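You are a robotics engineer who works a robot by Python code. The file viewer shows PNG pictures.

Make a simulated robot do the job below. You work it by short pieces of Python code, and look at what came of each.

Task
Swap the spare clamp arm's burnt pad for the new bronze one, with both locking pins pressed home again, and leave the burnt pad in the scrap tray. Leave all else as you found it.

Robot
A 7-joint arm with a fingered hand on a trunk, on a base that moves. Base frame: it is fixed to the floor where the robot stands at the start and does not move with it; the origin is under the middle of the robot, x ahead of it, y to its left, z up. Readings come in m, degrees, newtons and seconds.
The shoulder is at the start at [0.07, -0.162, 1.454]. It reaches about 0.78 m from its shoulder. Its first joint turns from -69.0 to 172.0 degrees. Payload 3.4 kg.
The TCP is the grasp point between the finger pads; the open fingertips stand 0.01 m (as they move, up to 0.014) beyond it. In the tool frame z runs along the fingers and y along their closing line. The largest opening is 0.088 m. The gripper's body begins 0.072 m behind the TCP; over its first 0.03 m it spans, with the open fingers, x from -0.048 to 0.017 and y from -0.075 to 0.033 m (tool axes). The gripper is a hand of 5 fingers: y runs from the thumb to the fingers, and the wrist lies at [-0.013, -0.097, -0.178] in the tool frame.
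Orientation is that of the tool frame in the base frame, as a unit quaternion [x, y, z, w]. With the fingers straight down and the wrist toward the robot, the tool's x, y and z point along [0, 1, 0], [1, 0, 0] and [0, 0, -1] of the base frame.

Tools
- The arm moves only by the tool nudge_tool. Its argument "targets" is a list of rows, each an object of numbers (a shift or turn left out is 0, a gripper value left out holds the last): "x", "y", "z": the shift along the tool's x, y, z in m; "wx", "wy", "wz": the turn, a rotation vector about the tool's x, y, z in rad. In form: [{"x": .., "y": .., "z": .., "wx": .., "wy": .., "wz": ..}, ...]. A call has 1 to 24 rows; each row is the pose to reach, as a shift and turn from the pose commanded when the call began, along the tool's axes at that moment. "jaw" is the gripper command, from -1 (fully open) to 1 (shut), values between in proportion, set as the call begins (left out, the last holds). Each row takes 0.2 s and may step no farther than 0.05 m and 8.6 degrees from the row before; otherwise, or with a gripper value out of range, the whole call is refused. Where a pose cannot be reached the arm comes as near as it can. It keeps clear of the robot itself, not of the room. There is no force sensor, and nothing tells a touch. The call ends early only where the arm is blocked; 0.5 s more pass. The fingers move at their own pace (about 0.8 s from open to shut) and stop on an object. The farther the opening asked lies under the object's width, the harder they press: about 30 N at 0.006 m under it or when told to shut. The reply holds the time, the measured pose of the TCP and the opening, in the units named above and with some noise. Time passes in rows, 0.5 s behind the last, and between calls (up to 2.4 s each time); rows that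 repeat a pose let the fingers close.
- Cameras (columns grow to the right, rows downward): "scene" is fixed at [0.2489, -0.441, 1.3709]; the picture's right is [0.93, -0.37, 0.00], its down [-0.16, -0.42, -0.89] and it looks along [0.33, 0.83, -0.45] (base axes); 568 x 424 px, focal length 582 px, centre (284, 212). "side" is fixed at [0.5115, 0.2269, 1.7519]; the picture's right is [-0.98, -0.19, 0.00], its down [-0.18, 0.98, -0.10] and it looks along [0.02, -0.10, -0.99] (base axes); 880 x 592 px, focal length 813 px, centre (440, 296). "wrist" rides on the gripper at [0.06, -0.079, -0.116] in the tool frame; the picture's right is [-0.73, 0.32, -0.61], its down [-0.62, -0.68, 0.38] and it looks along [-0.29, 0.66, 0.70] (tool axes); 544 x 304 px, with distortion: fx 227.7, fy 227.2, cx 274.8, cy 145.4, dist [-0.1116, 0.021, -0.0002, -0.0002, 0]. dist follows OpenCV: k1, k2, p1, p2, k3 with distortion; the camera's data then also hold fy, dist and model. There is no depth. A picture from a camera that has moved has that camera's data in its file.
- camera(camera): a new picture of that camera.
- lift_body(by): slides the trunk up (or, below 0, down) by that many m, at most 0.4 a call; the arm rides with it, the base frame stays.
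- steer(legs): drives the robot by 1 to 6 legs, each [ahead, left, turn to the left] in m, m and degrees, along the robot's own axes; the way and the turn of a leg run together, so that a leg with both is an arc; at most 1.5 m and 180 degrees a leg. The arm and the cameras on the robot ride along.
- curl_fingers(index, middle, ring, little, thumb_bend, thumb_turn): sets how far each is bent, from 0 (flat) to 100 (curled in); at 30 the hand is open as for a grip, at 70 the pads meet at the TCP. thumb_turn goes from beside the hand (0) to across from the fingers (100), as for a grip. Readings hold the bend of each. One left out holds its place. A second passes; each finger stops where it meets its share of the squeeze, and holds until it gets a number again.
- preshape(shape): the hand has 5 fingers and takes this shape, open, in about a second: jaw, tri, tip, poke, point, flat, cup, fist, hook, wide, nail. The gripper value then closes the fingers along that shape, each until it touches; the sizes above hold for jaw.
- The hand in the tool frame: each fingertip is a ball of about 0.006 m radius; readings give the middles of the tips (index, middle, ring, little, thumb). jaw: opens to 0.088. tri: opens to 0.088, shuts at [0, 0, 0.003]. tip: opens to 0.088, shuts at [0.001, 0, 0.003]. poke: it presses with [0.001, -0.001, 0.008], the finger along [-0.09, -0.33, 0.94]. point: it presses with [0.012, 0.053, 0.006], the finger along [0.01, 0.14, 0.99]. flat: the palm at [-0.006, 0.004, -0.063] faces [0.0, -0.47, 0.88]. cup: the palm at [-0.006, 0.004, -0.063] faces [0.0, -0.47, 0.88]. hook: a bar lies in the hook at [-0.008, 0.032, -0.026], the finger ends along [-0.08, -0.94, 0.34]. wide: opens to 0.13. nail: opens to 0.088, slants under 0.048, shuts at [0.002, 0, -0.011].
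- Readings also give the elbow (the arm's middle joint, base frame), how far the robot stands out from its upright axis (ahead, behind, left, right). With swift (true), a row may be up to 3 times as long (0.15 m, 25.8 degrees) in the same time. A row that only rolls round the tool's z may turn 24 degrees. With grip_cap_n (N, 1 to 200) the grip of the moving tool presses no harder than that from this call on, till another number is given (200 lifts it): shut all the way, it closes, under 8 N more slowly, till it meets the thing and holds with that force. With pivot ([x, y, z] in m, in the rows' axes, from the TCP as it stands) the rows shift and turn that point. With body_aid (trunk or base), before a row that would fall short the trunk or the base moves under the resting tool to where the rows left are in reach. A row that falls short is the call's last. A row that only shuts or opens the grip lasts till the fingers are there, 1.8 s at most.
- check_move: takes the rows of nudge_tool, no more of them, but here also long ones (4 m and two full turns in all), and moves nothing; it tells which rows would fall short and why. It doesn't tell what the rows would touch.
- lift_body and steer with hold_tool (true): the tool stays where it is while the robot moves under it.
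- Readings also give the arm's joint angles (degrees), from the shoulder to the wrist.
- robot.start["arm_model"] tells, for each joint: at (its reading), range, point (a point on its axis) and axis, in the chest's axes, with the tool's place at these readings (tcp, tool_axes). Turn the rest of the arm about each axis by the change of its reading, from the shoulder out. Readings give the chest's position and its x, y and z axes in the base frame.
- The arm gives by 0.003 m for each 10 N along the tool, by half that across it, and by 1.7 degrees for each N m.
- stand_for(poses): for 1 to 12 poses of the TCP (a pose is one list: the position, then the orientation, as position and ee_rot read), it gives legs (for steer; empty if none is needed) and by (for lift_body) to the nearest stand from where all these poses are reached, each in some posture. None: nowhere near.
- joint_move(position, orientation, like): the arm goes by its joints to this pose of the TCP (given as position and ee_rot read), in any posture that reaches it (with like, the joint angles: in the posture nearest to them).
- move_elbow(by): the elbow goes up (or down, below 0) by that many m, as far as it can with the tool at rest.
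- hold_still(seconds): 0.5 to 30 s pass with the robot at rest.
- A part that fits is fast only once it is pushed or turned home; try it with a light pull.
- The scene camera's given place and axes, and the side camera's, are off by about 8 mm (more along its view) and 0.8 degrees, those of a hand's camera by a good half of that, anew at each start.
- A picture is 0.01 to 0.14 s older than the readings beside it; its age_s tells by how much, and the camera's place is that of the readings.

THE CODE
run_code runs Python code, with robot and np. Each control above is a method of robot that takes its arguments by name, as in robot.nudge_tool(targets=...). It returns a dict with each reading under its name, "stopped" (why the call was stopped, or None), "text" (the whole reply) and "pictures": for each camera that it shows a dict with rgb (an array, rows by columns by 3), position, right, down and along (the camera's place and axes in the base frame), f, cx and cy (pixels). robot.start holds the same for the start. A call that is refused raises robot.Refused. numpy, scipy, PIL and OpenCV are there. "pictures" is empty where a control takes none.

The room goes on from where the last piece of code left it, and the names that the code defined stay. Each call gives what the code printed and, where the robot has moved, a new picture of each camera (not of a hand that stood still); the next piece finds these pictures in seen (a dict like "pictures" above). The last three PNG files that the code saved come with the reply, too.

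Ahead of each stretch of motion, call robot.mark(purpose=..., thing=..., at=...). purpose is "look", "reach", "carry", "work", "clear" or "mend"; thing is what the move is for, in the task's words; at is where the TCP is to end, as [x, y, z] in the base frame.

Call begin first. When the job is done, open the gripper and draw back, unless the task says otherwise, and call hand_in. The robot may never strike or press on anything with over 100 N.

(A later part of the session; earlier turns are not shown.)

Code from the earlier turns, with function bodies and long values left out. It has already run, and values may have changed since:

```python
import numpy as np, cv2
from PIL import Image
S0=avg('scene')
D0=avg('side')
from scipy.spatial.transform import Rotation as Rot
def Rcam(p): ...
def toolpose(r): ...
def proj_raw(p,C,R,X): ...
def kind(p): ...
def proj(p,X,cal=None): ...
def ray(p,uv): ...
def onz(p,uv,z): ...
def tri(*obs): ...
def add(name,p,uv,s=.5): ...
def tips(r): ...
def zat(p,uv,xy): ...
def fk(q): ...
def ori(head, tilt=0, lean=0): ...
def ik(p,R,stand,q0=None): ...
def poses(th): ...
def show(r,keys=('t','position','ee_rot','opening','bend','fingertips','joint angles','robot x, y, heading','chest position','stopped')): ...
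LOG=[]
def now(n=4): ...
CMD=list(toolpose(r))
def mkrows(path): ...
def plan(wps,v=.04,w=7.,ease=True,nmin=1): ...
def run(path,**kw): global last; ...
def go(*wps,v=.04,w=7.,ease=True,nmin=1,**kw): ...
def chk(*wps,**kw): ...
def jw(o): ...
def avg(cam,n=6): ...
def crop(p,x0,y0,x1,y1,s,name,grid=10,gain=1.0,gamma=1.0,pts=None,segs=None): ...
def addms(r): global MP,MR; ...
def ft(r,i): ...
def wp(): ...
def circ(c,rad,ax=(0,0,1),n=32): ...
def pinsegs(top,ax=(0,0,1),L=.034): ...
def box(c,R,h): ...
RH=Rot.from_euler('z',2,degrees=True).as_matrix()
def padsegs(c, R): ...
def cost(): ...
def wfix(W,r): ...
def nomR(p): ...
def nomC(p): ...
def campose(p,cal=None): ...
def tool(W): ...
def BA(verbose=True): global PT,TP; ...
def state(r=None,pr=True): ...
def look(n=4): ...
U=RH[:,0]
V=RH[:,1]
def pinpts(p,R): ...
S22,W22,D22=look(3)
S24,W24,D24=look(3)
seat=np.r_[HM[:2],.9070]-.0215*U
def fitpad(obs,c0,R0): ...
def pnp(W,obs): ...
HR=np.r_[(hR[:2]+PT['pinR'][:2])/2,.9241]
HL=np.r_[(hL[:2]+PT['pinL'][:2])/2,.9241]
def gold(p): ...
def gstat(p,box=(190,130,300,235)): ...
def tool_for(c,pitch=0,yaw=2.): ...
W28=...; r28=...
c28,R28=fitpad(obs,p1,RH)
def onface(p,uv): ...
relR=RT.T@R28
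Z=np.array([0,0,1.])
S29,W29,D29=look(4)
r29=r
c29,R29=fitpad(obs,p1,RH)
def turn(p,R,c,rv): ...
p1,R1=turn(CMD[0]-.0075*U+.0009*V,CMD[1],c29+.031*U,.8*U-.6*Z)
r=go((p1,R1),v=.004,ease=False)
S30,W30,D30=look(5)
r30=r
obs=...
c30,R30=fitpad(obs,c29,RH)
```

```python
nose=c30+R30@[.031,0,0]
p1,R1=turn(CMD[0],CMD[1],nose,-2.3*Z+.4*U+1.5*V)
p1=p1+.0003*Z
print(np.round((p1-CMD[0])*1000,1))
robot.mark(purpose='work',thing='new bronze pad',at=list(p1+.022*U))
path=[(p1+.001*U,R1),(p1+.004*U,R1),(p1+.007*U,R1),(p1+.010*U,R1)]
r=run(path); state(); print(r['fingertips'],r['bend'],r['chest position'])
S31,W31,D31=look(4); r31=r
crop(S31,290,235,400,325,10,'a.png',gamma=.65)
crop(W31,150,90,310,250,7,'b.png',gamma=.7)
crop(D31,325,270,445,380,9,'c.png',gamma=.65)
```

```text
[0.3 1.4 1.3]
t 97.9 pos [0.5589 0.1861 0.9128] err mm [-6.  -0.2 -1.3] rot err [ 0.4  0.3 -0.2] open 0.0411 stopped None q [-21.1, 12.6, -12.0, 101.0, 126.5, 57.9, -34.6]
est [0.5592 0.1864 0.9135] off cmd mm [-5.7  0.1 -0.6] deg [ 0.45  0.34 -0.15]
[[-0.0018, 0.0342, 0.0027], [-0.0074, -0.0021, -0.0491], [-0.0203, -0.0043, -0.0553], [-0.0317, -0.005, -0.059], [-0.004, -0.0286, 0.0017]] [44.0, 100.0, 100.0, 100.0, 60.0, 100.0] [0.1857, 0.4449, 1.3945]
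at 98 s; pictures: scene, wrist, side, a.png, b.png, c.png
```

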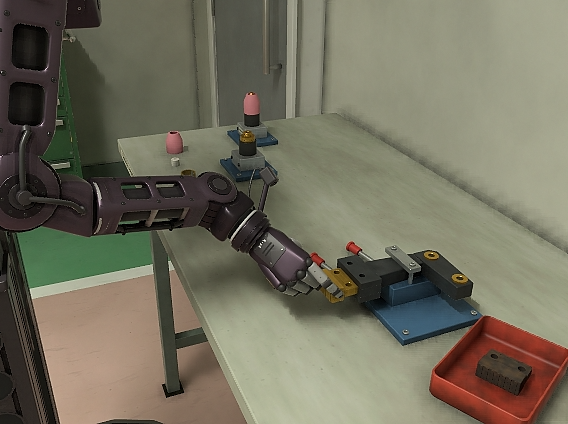

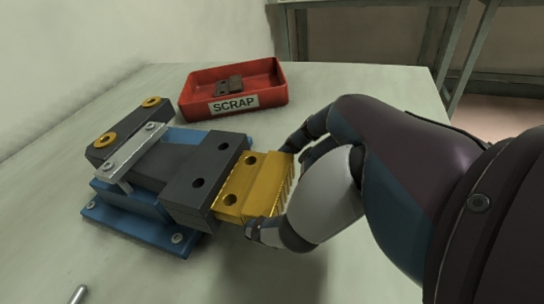

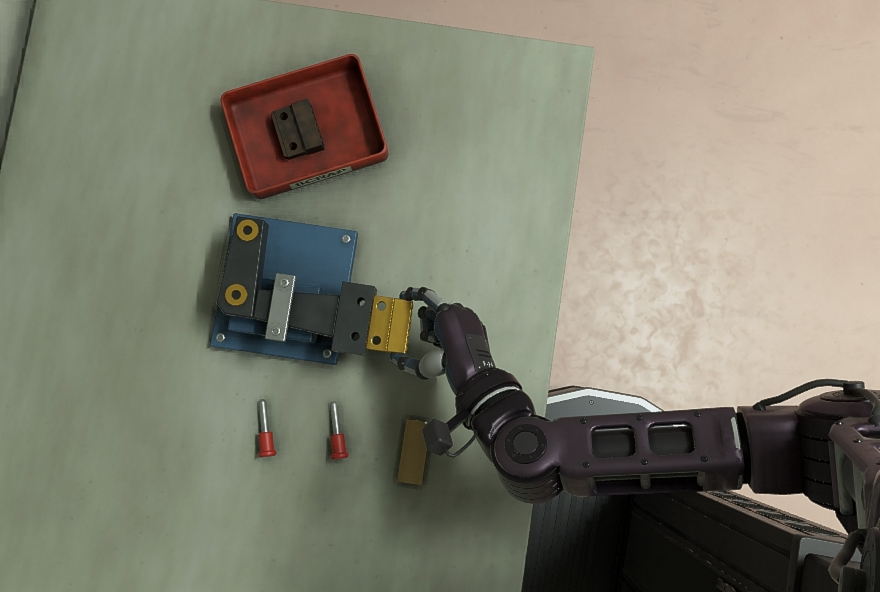

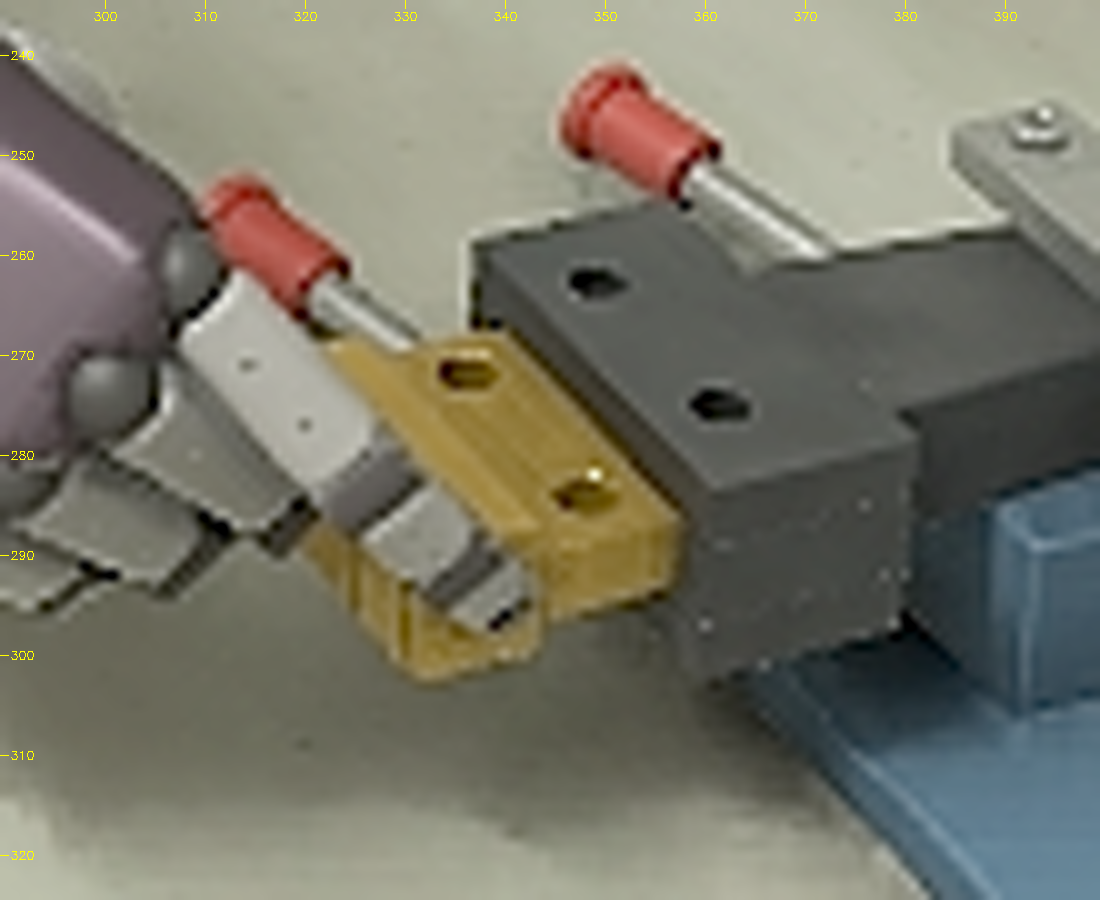

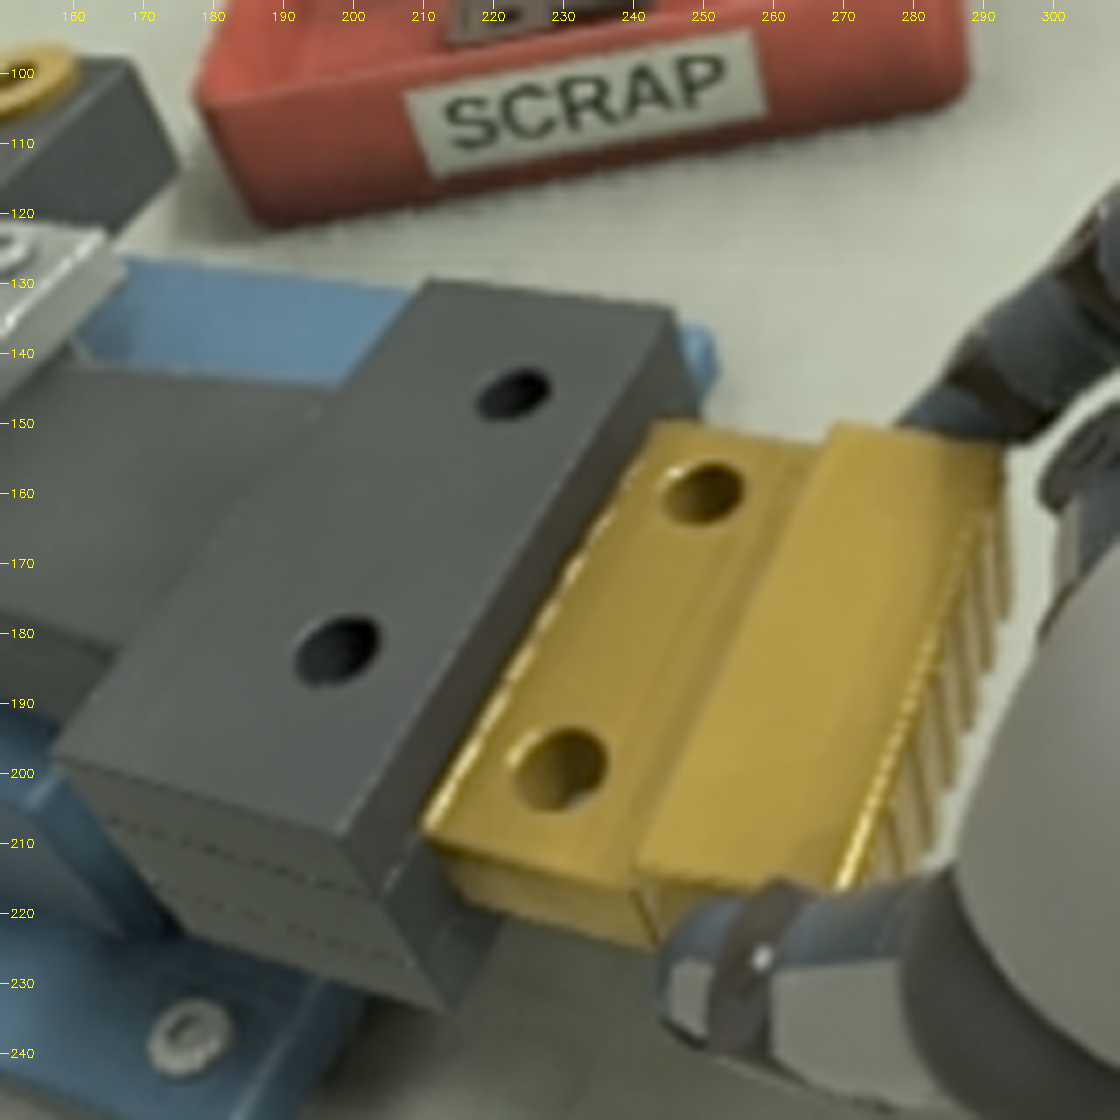

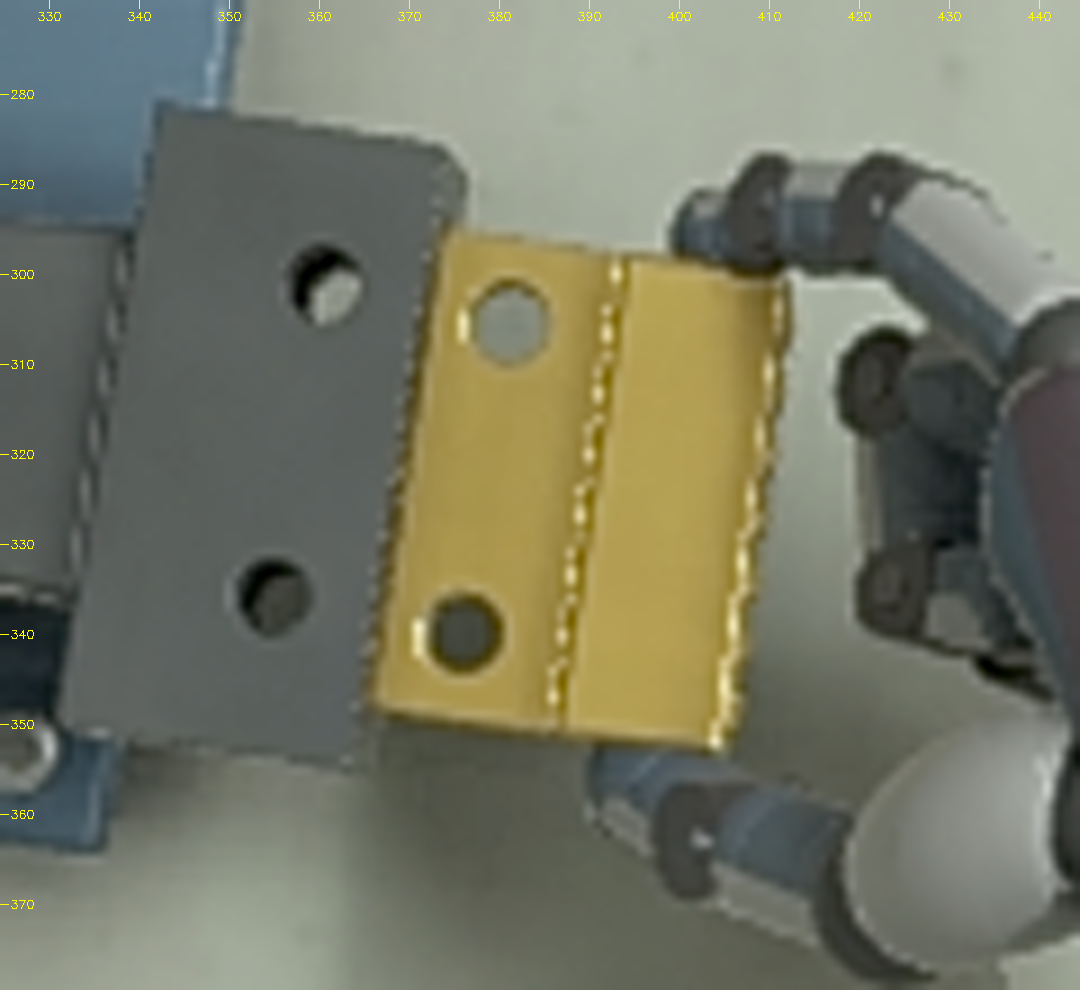

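```python
pnp(W31,[(HR,(222.8,145.8)),(HL,(197.8,182.5)),(PT['hFR'],(245.6,133.9)),(PT['hBR'],(210.9,129.4)),(PT['hFL'],(198.1,208.6)),(PT['psL'],(176.9,237.2))])
obs=[(W31,'nh2',(250.1,159.9),.5),(W31,'nh1',(229.4,199.4),.5),(W31,'ns2',(268.5,149.9),1),(W31,'nc2',(293.1,153.2),1),(W31,'ns1',(240.2,213.8),1),
 (D31,'nh2',(381.2,305.4),.3),(D31,'nh1',(376.1,339.8),.3),(D31,'ns2',(393.5,297.9),.7),(D31,'ns1',(386.1,350.3),.7),(D31,'nc2',(411.7,299.9),.7),(D31,'nc1',(404.3,352.7),.7),
 (S31,'nh2',(348,284),.3),(S31,'nh1',(336.2,271.8),.3),(S31,'bf2',(332.2,302.9),.6),(S31,'bs2',(343.7,300),.6),(S31,'ns2',(344.3,287.3),.6)]
c31,R31=fitpad(obs,c29,RH)
print('pad in slot frame mm',np.round(RH.T@(c31-seat)*1000,1))
for sy in (-1,1):
    for sz in (-1,1): print(sy,sz,np.round(RH.T@(c31+R31@[.031,sy*.0272,sz*.006]-seat)*1000,1))
W31b=avg('wrist',16); W31b.update({k:W31[k] for k in ('position','d','R0')})
def mont(items,name):
    ims=[]
    for p,b,s,g in items:
        crop(p,*b,s,'t.png',grid=5,gamma=g); ims.append(np.array(Image.open('t.png')))
    h=max(i.shape[0] for i in ims); Image.fromarray(np.hstack([np.pad(i,((0,h-i.shape[0]),(0,4),(0,0))) for i in ims])).save(name)
mont([(W29,(195,195,225,230),16,.5),(W30,(195,195,225,230),16,.5),(W31b,(200,196,230,231),16,.5)],'a.png')
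mont([(W29,(230,135,260,170),16,.5),(W30,(230,135,260,170),16,.5),(W31b,(230,135,260,170),16,.5)],'b.png')
mont([(W28,(180,190,215,230),14,.5),(W28,(215,138,250,178),14,.5),(W24,(190,185,225,225),14,.5)],'c.png')
```

```text
wrist pose fix [-0.3 -0.8  1. ] [ 0.09 -0.08  0.06] res [0.5, 0.7, 0.7, 0.3, -0.0, -0.8, -0.6, -0.0, -0.2, -0.2, -0.5, -0.2]
centre [0.5593 0.1815 0.9069] yaw,pitch(down+),roll [ 2.8 -2.2 -0.9] res [-0.3, -0.0, 0.8, -0.2, 0.3, 0.1, -0.6, 1.0, 0.4, -1.7, -0.8, -0.2, -0.6, 0.4, 0.9, -0.1, 0.9, -0.2, 0.4, 1.1, 0.5, 0.2, 1.0, 0.2, 0.0, 0.6, -0.5, -0.6, -0.2, -1.5, -0.8, -0.2]
pad in slot frame mm [-20.3  -0.1  -0.1]
-1 -1 [ 11.2 -26.9  -4.5]
-1 1 [ 10.8 -26.7   7.5]
1 -1 [10.5 27.5 -5.4]
1 1 [10.1 27.7  6.6]
at 98 s; pictures: b.png, t.png, c.png
```

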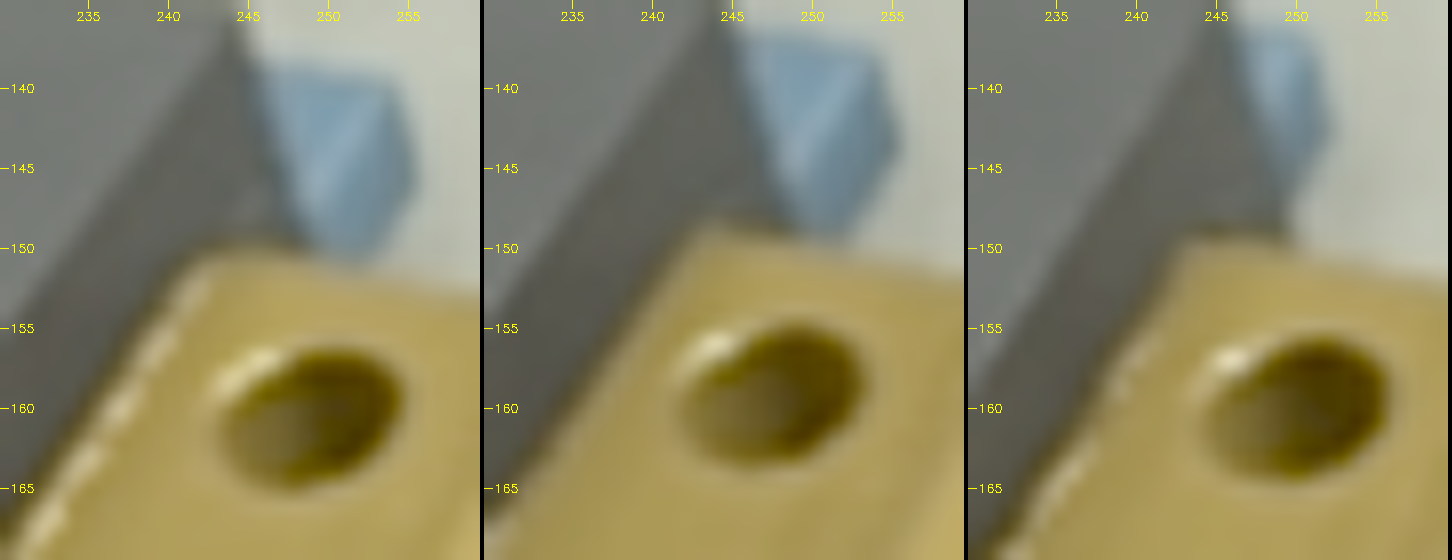

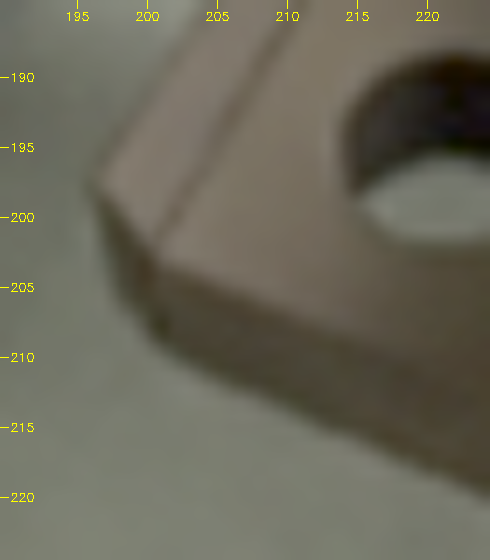

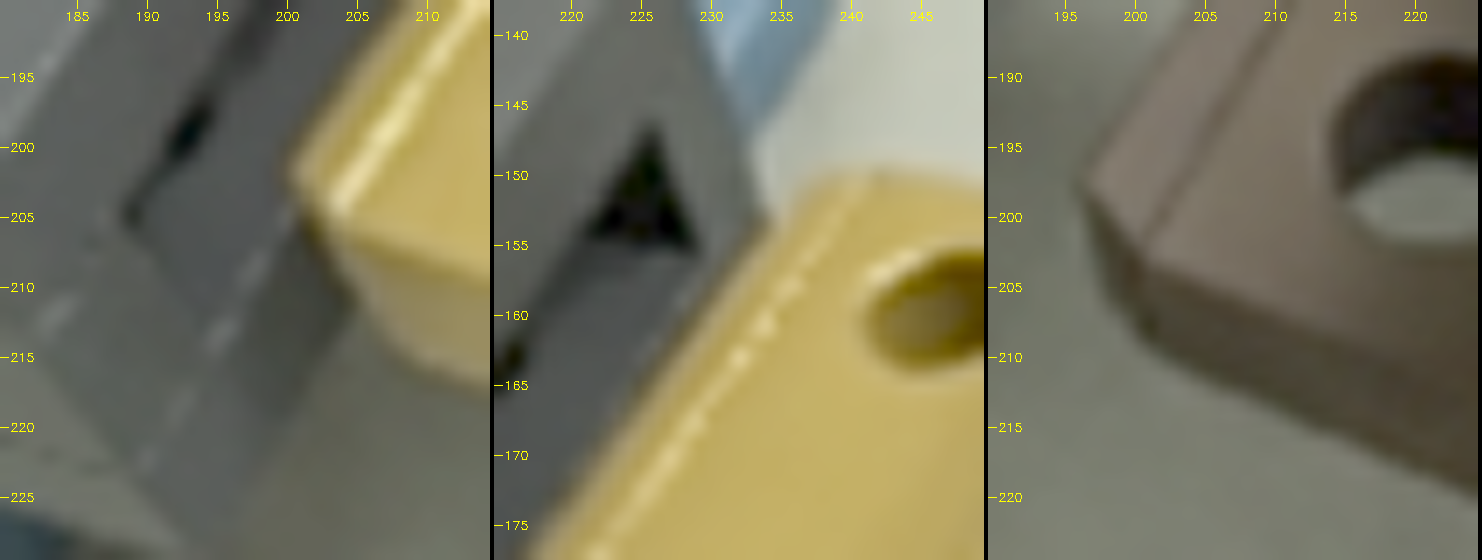

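View /workdir/runs/start0/a.png

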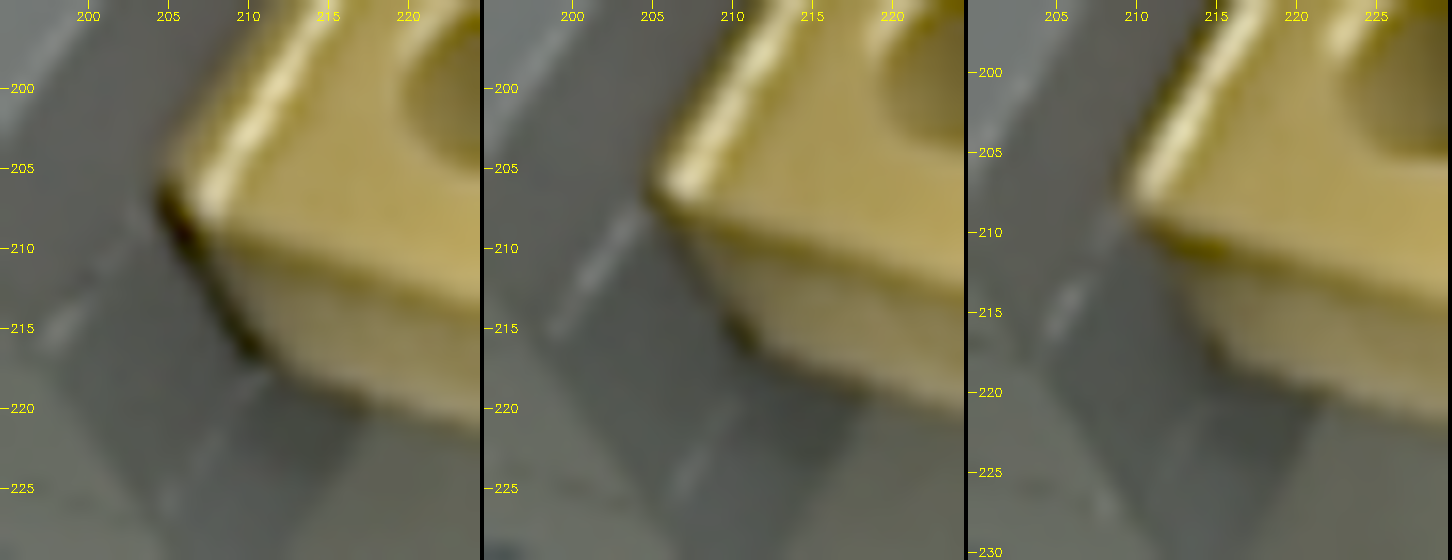

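```python
nose=c31+R31@[.031,0,0]
def corr(k):
    p,R=turn(CMD[0],CMD[1],nose,k*(1.3*U-.4*Z)); p,R=turn(p,R,c31,k*1.6*V); return p-k*.0003*V,R
pa,Ra=corr(.5); pb,Rb=corr(1)
robot.mark(purpose='mend',thing='new bronze pad',at=list(pb+.014*U))
r=run([(pa-.004*U,Ra),(pb-.007*U,Rb),(pb-.005*U,Rb),(pb-.003*U,Rb),(pb-.001*U,Rb)]); state(); print(r['fingertips'],r['bend'],r['chest position'])
S32,W32,D32=look(4); r32=r
crop(S32,290,235,400,325,10,'a.png',gamma=.65)
crop(W32,150,90,310,250,7,'b.png',gamma=.7)
crop(D32,325,270,445,380,9,'c.png',gamma=.65)
```

```text
t 99.2 pos [0.5637 0.185  0.9129] err mm [-0.5 -1.  -1.1] rot err [-0.3 -0.1  0.1] open 0.041 stopped None q [-20.4, 12.7, -11.8, 101.5, 128.9, 58.6, -36.8]
est [0.5636 0.1852 0.9128] off cmd mm [-0.6 -0.8 -1.2] deg [-0.14 -0.01  0.19]
[[-0.001, 0.0347, 0.0025], [-0.0074, -0.0021, -0.0491], [-0.0203, -0.0043, -0.0553], [-0.0317, -0.005, -0.059], [-0.002, -0.0275, 0.0018]] [45.0, 100.0, 100.0, 100.0, 60.0, 100.0] [0.1871, 0.4452, 1.3947]
at 99 s; pictures: scene, wrist, side, a.png, b.png, c.png
```

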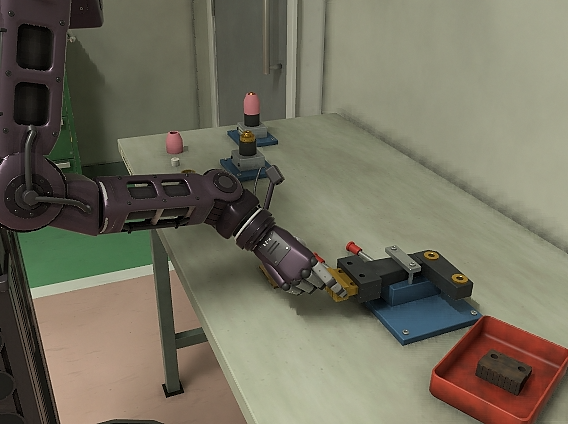

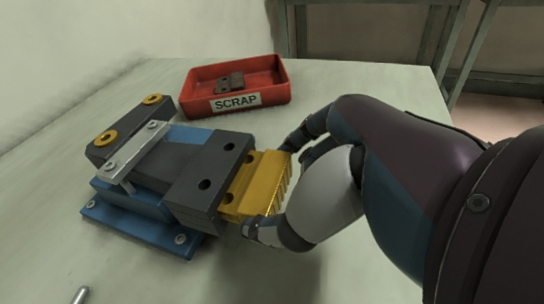

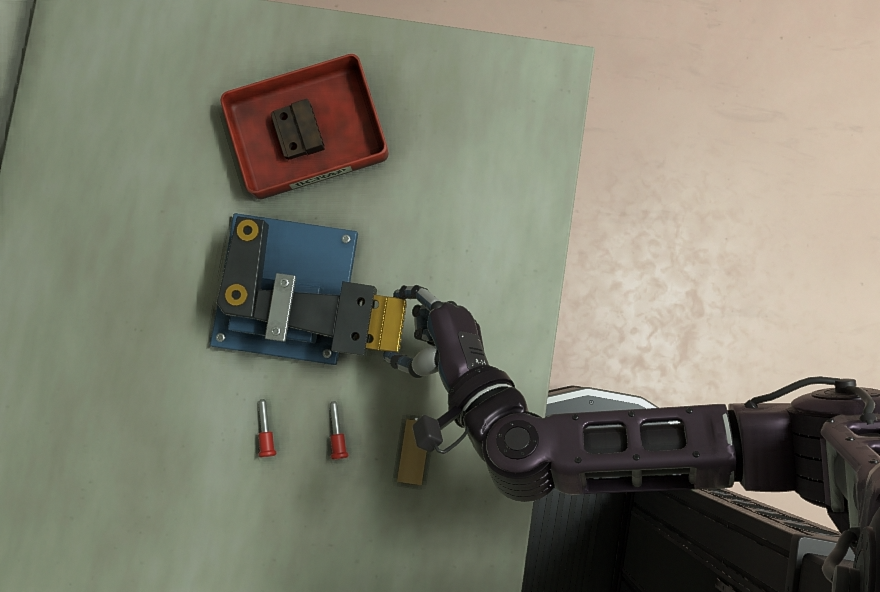

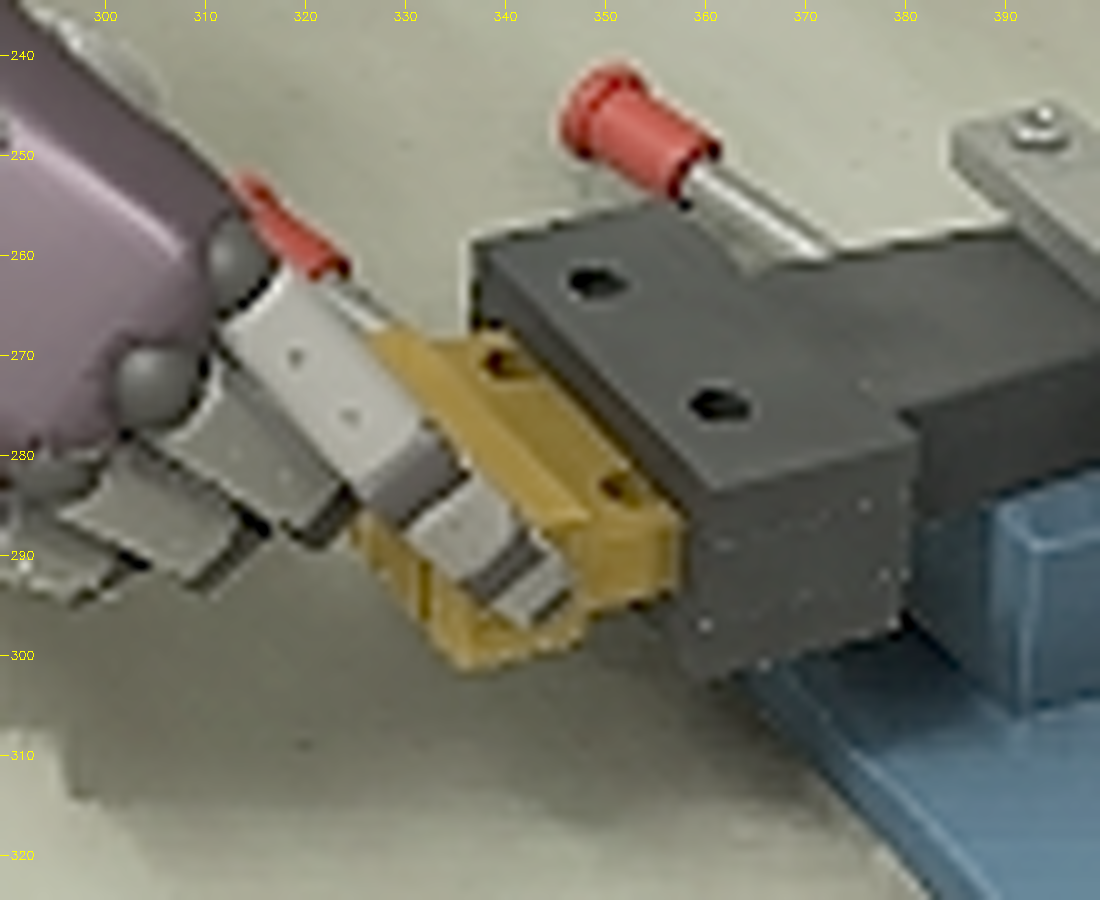

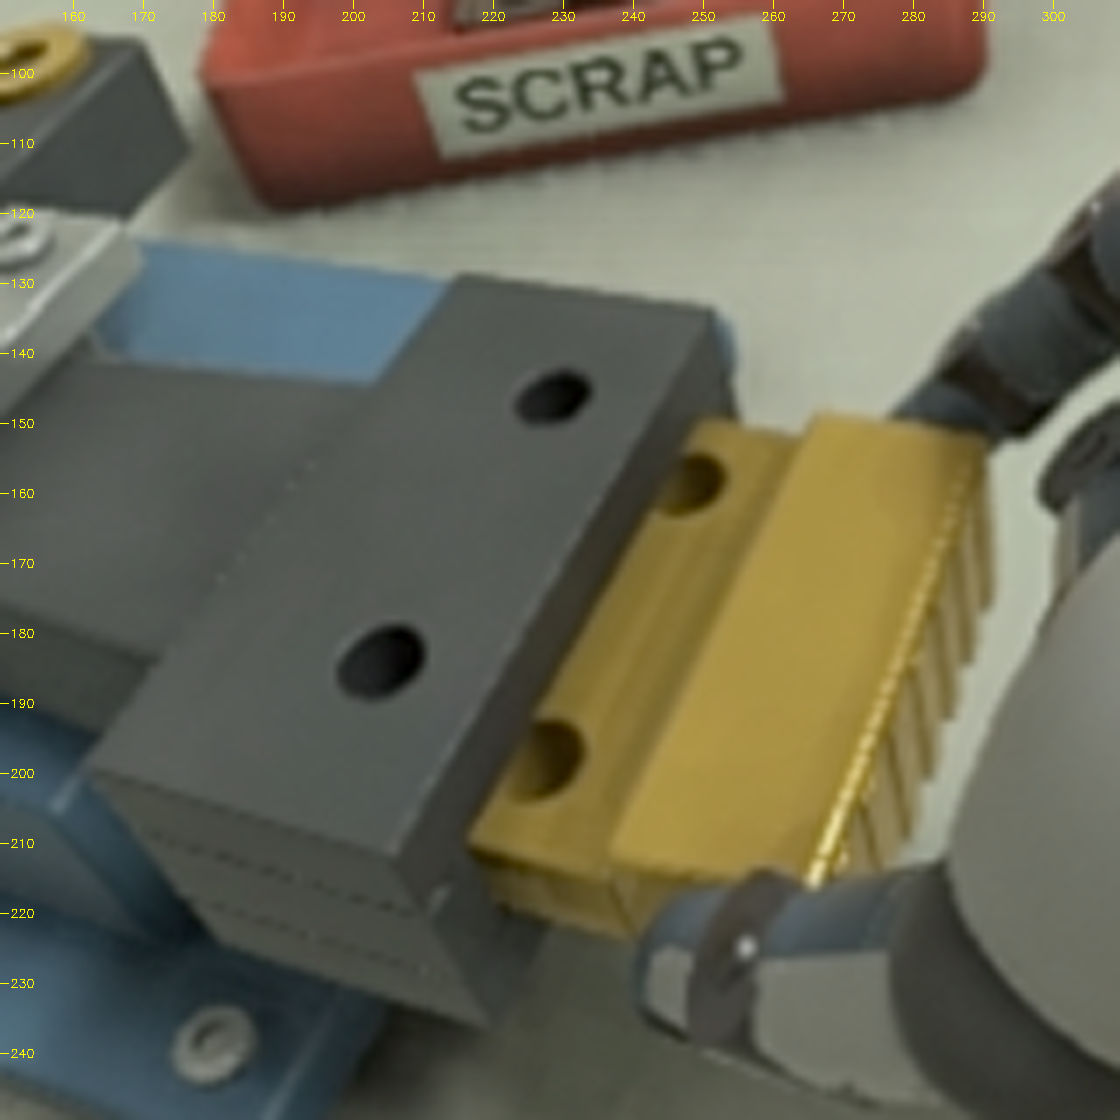

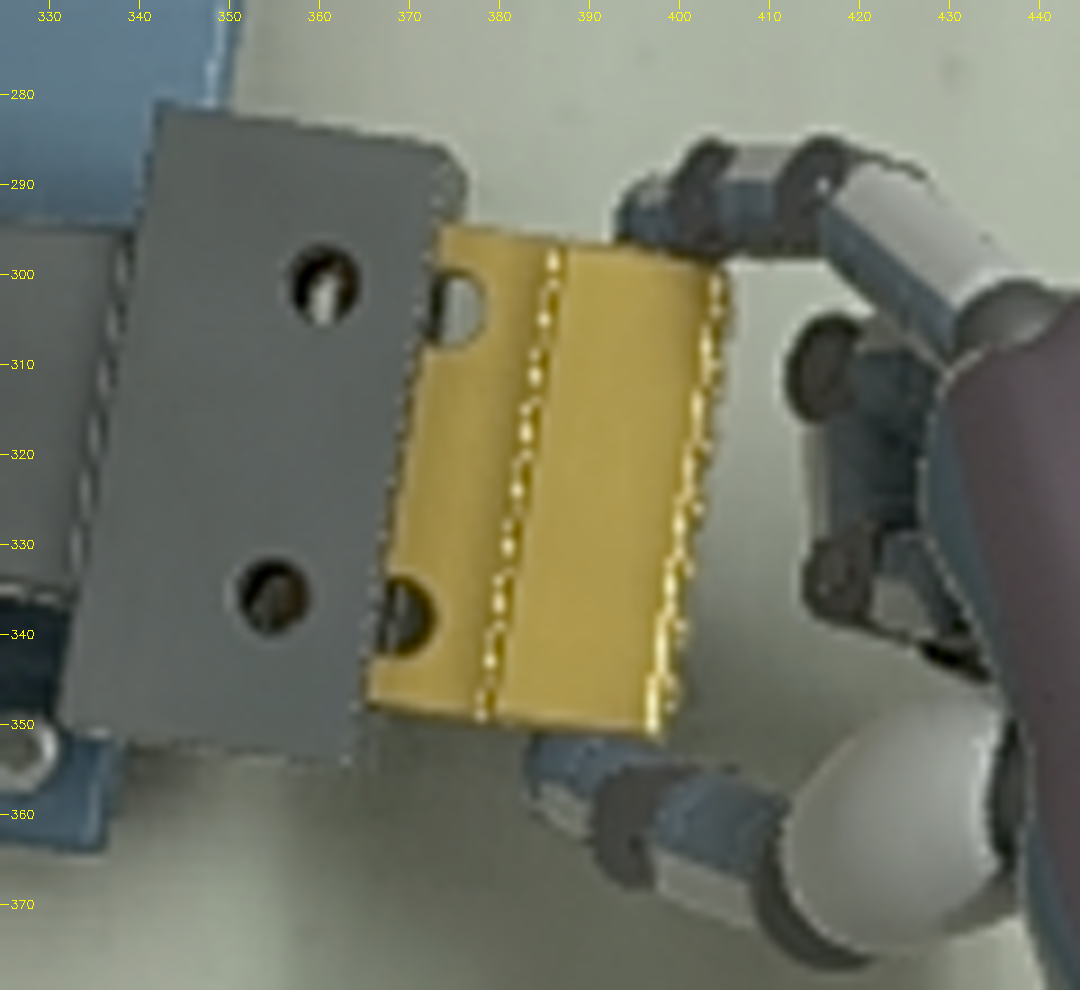

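```python
robot.mark(purpose='work',thing='new bronze pad',at=list(CMD[0]+.015*U))
r=go((CMD[0]+.0155*U+.0003*V,CMD[1]),v=.004,ease=False); state(); print(r['fingertips'],r['bend'],r['chest position'])
S33,W33,D33=look(5); r33=r
crop(S33,310,245,390,315,13,'a.png',gamma=.65)
crop(W33,170,100,310,250,7,'b.png',gamma=.7)
mont([(D0,(335,275,405,360),10,.6),(D22,(335,275,405,360),10,.6)],'t.png')
mont([(D22,(335,275,405,360),10,.6),(D33,(335,275,405,360),10,.6)],'c.png')
```

```text
t 100.4 pos [0.5784 0.1864 0.913 ] err mm [-1.2 -0.4 -1. ] rot err [-0.3 -0.1  0.1] open 0.041 stopped None q [-17.9, 12.3, -11.9, 99.8, 129.6, 58.9, -37.9]
est [0.5784 0.1865 0.913 ] off cmd mm [-1.2 -0.4 -1. ] deg [-0.27 -0.05  0.14]
[[-0.001, 0.0347, 0.0025], [-0.0074, -0.0021, -0.0491], [-0.0203, -0.0043, -0.0553], [-0.0317, -0.005, -0.059], [-0.002, -0.0275, 0.0018]] [45.0, 100.0, 100.0, 100.0, 60.0, 100.0] [0.1866, 0.4452, 1.3947]
at 100 s; pictures: scene, wrist, side, b.png, t.png, c.png
```

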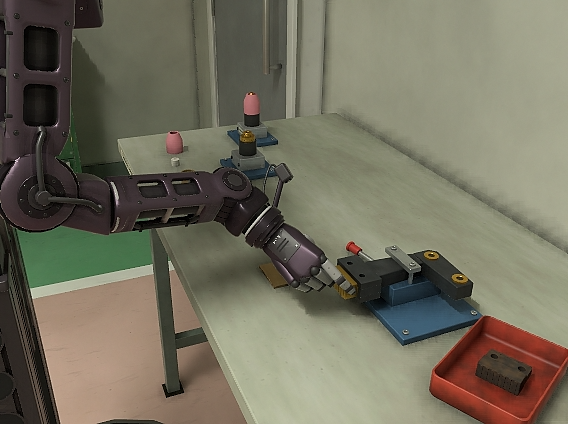

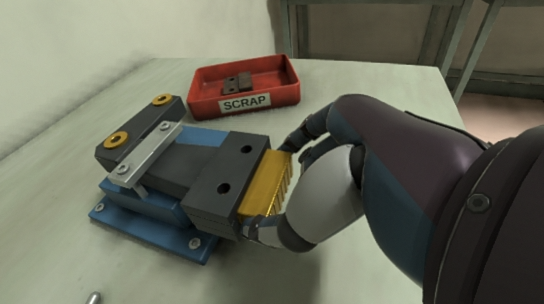

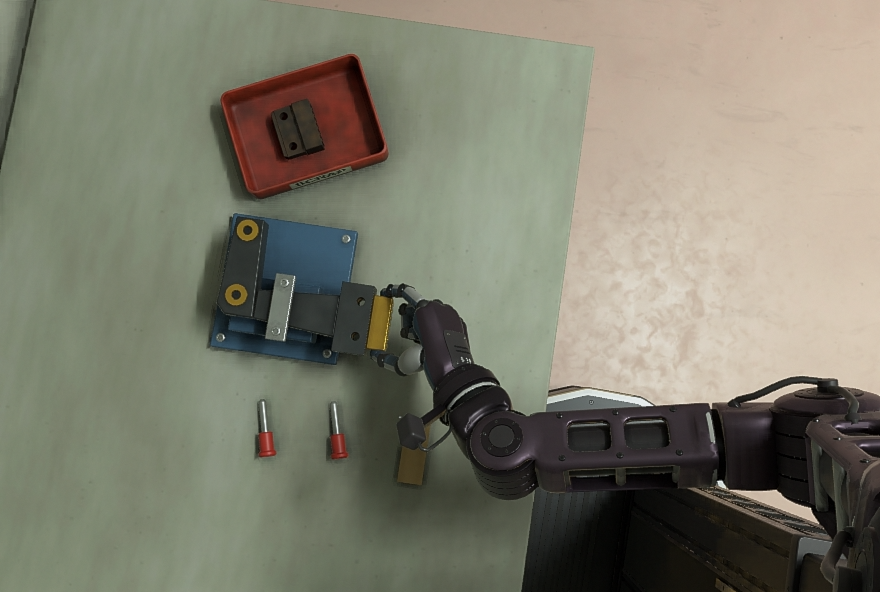

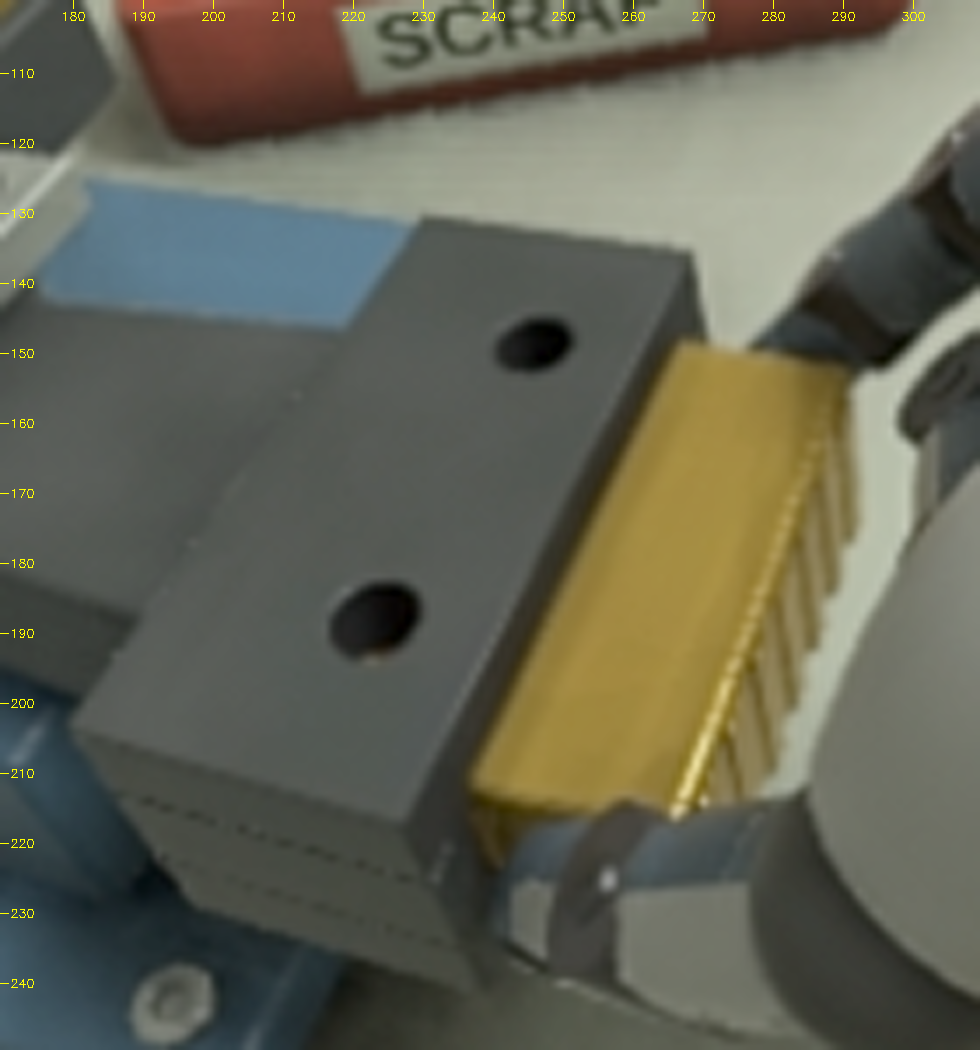

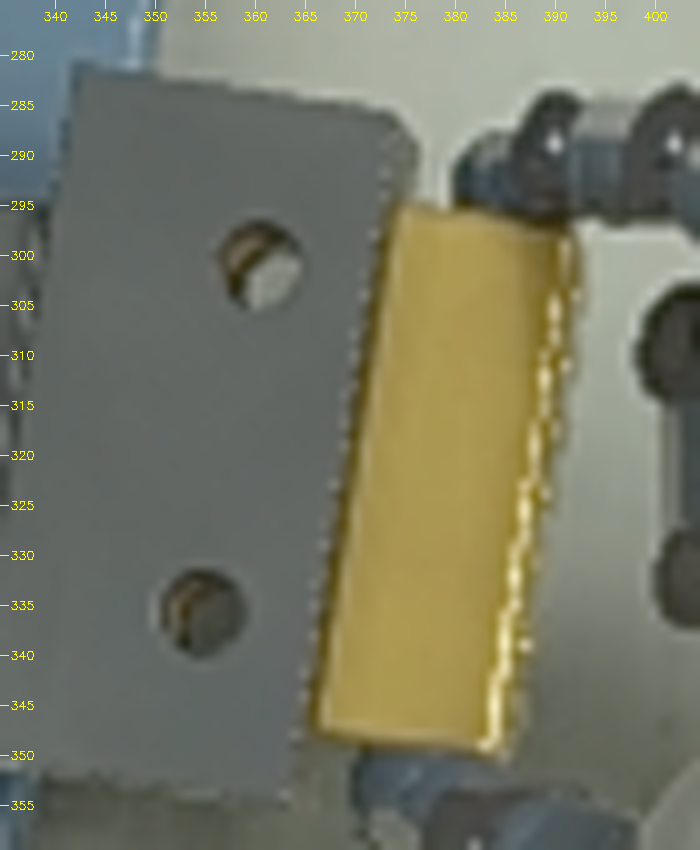

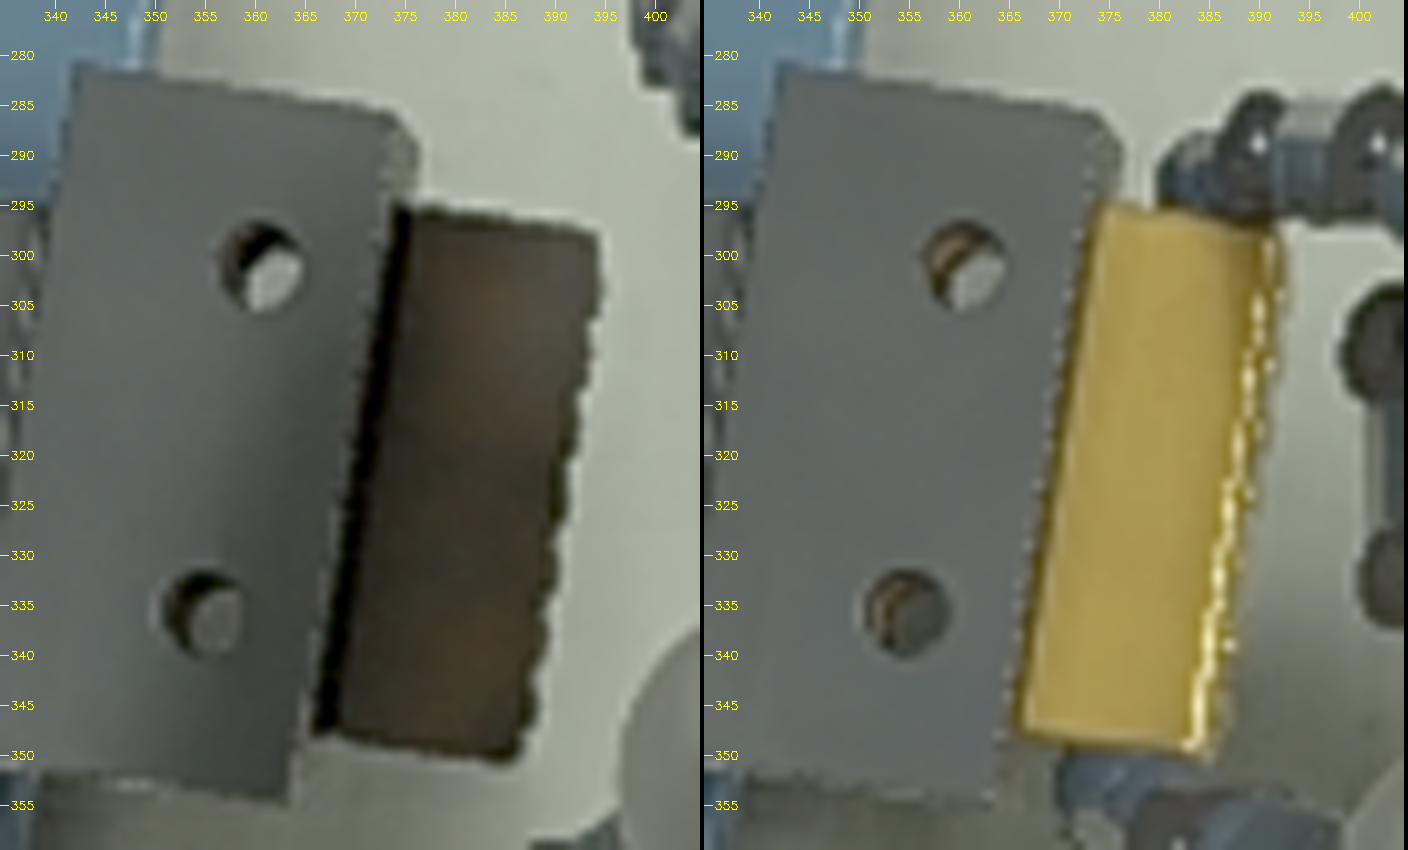

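```python
def edge_x(p,rows,x0,x1,fn):
    out=[]
    for y in rows:
        v=fn(p['rgb'][y,x0:x1].astype(float)); lo,hi=v[:3].mean(),v[-3:].mean(); w=np.clip((v-hi)/(lo-hi),0,1)
        out.append(x0-.5+w.sum())
    return np.polyfit(np.array(rows)-320,out,1)
rows=list(range(304,345))
def front(p,x_at320,fn):
    o=[]
    for y in rows:
        xc=int(round(x_at320-(y-320)*.15)); v=fn(p['rgb'][y,xc-5:xc+6].astype(float)); lo,hi=v[:2].mean(),v[-2:].mean()
        o.append(xc-5-.5+np.clip((v-hi)/(lo-hi),0,1).sum())
    return np.round(np.polyfit(np.array(rows)-320,o,1),3)
blue=lambda a:a[:,2]
for n,p,x in (('D0',D0,391),('D22',D22,392),('D33',D33,390),('D32',D32,403),('D31',D31,410),('D30',D30,410)): print(n,front(p,x,blue))
print('holder holes at tongue level',proj(D33,[HR-[0,0,.011],HL-[0,0,.011]]))
for n,(a,b) in dict(D31=((381.2,305.4),(376.1,339.8)),D30=((380.6,304.4),(376.3,338.9))).items(): print(n,np.mean([a,b],0))
mont([(D22,(352,293,370,311),30,.5),(D33,(352,293,370,311),30,.5)],'a.png')
mont([(D22,(346,327,364,345),30,.5),(D33,(346,327,364,345),30,.5)],'b.png')
mont([(S0,(320,255,370,310),13,.6),(S33,(320,255,370,310),13,.6)],'c.png')
```

```text
D0 [-1.58000e-01  3.91066e+02]
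D22 [-1.5800e-01  3.9195e+02]
D33 [-1.77000e-01  3.89562e+02]
D32 [-1.55000e-01  4.02936e+02]
D31 [-1.43000e-01  4.10377e+02]
D30 [-1.240e-01  4.096e+02]
holder holes at tongue level [[361.61631687 302.16797317]
 [356.22579182 336.52729431]]
D31 [378.65 322.6 ]
D30 [378.45 321.65]
at 100 s; pictures: b.png, t.png, c.png
```

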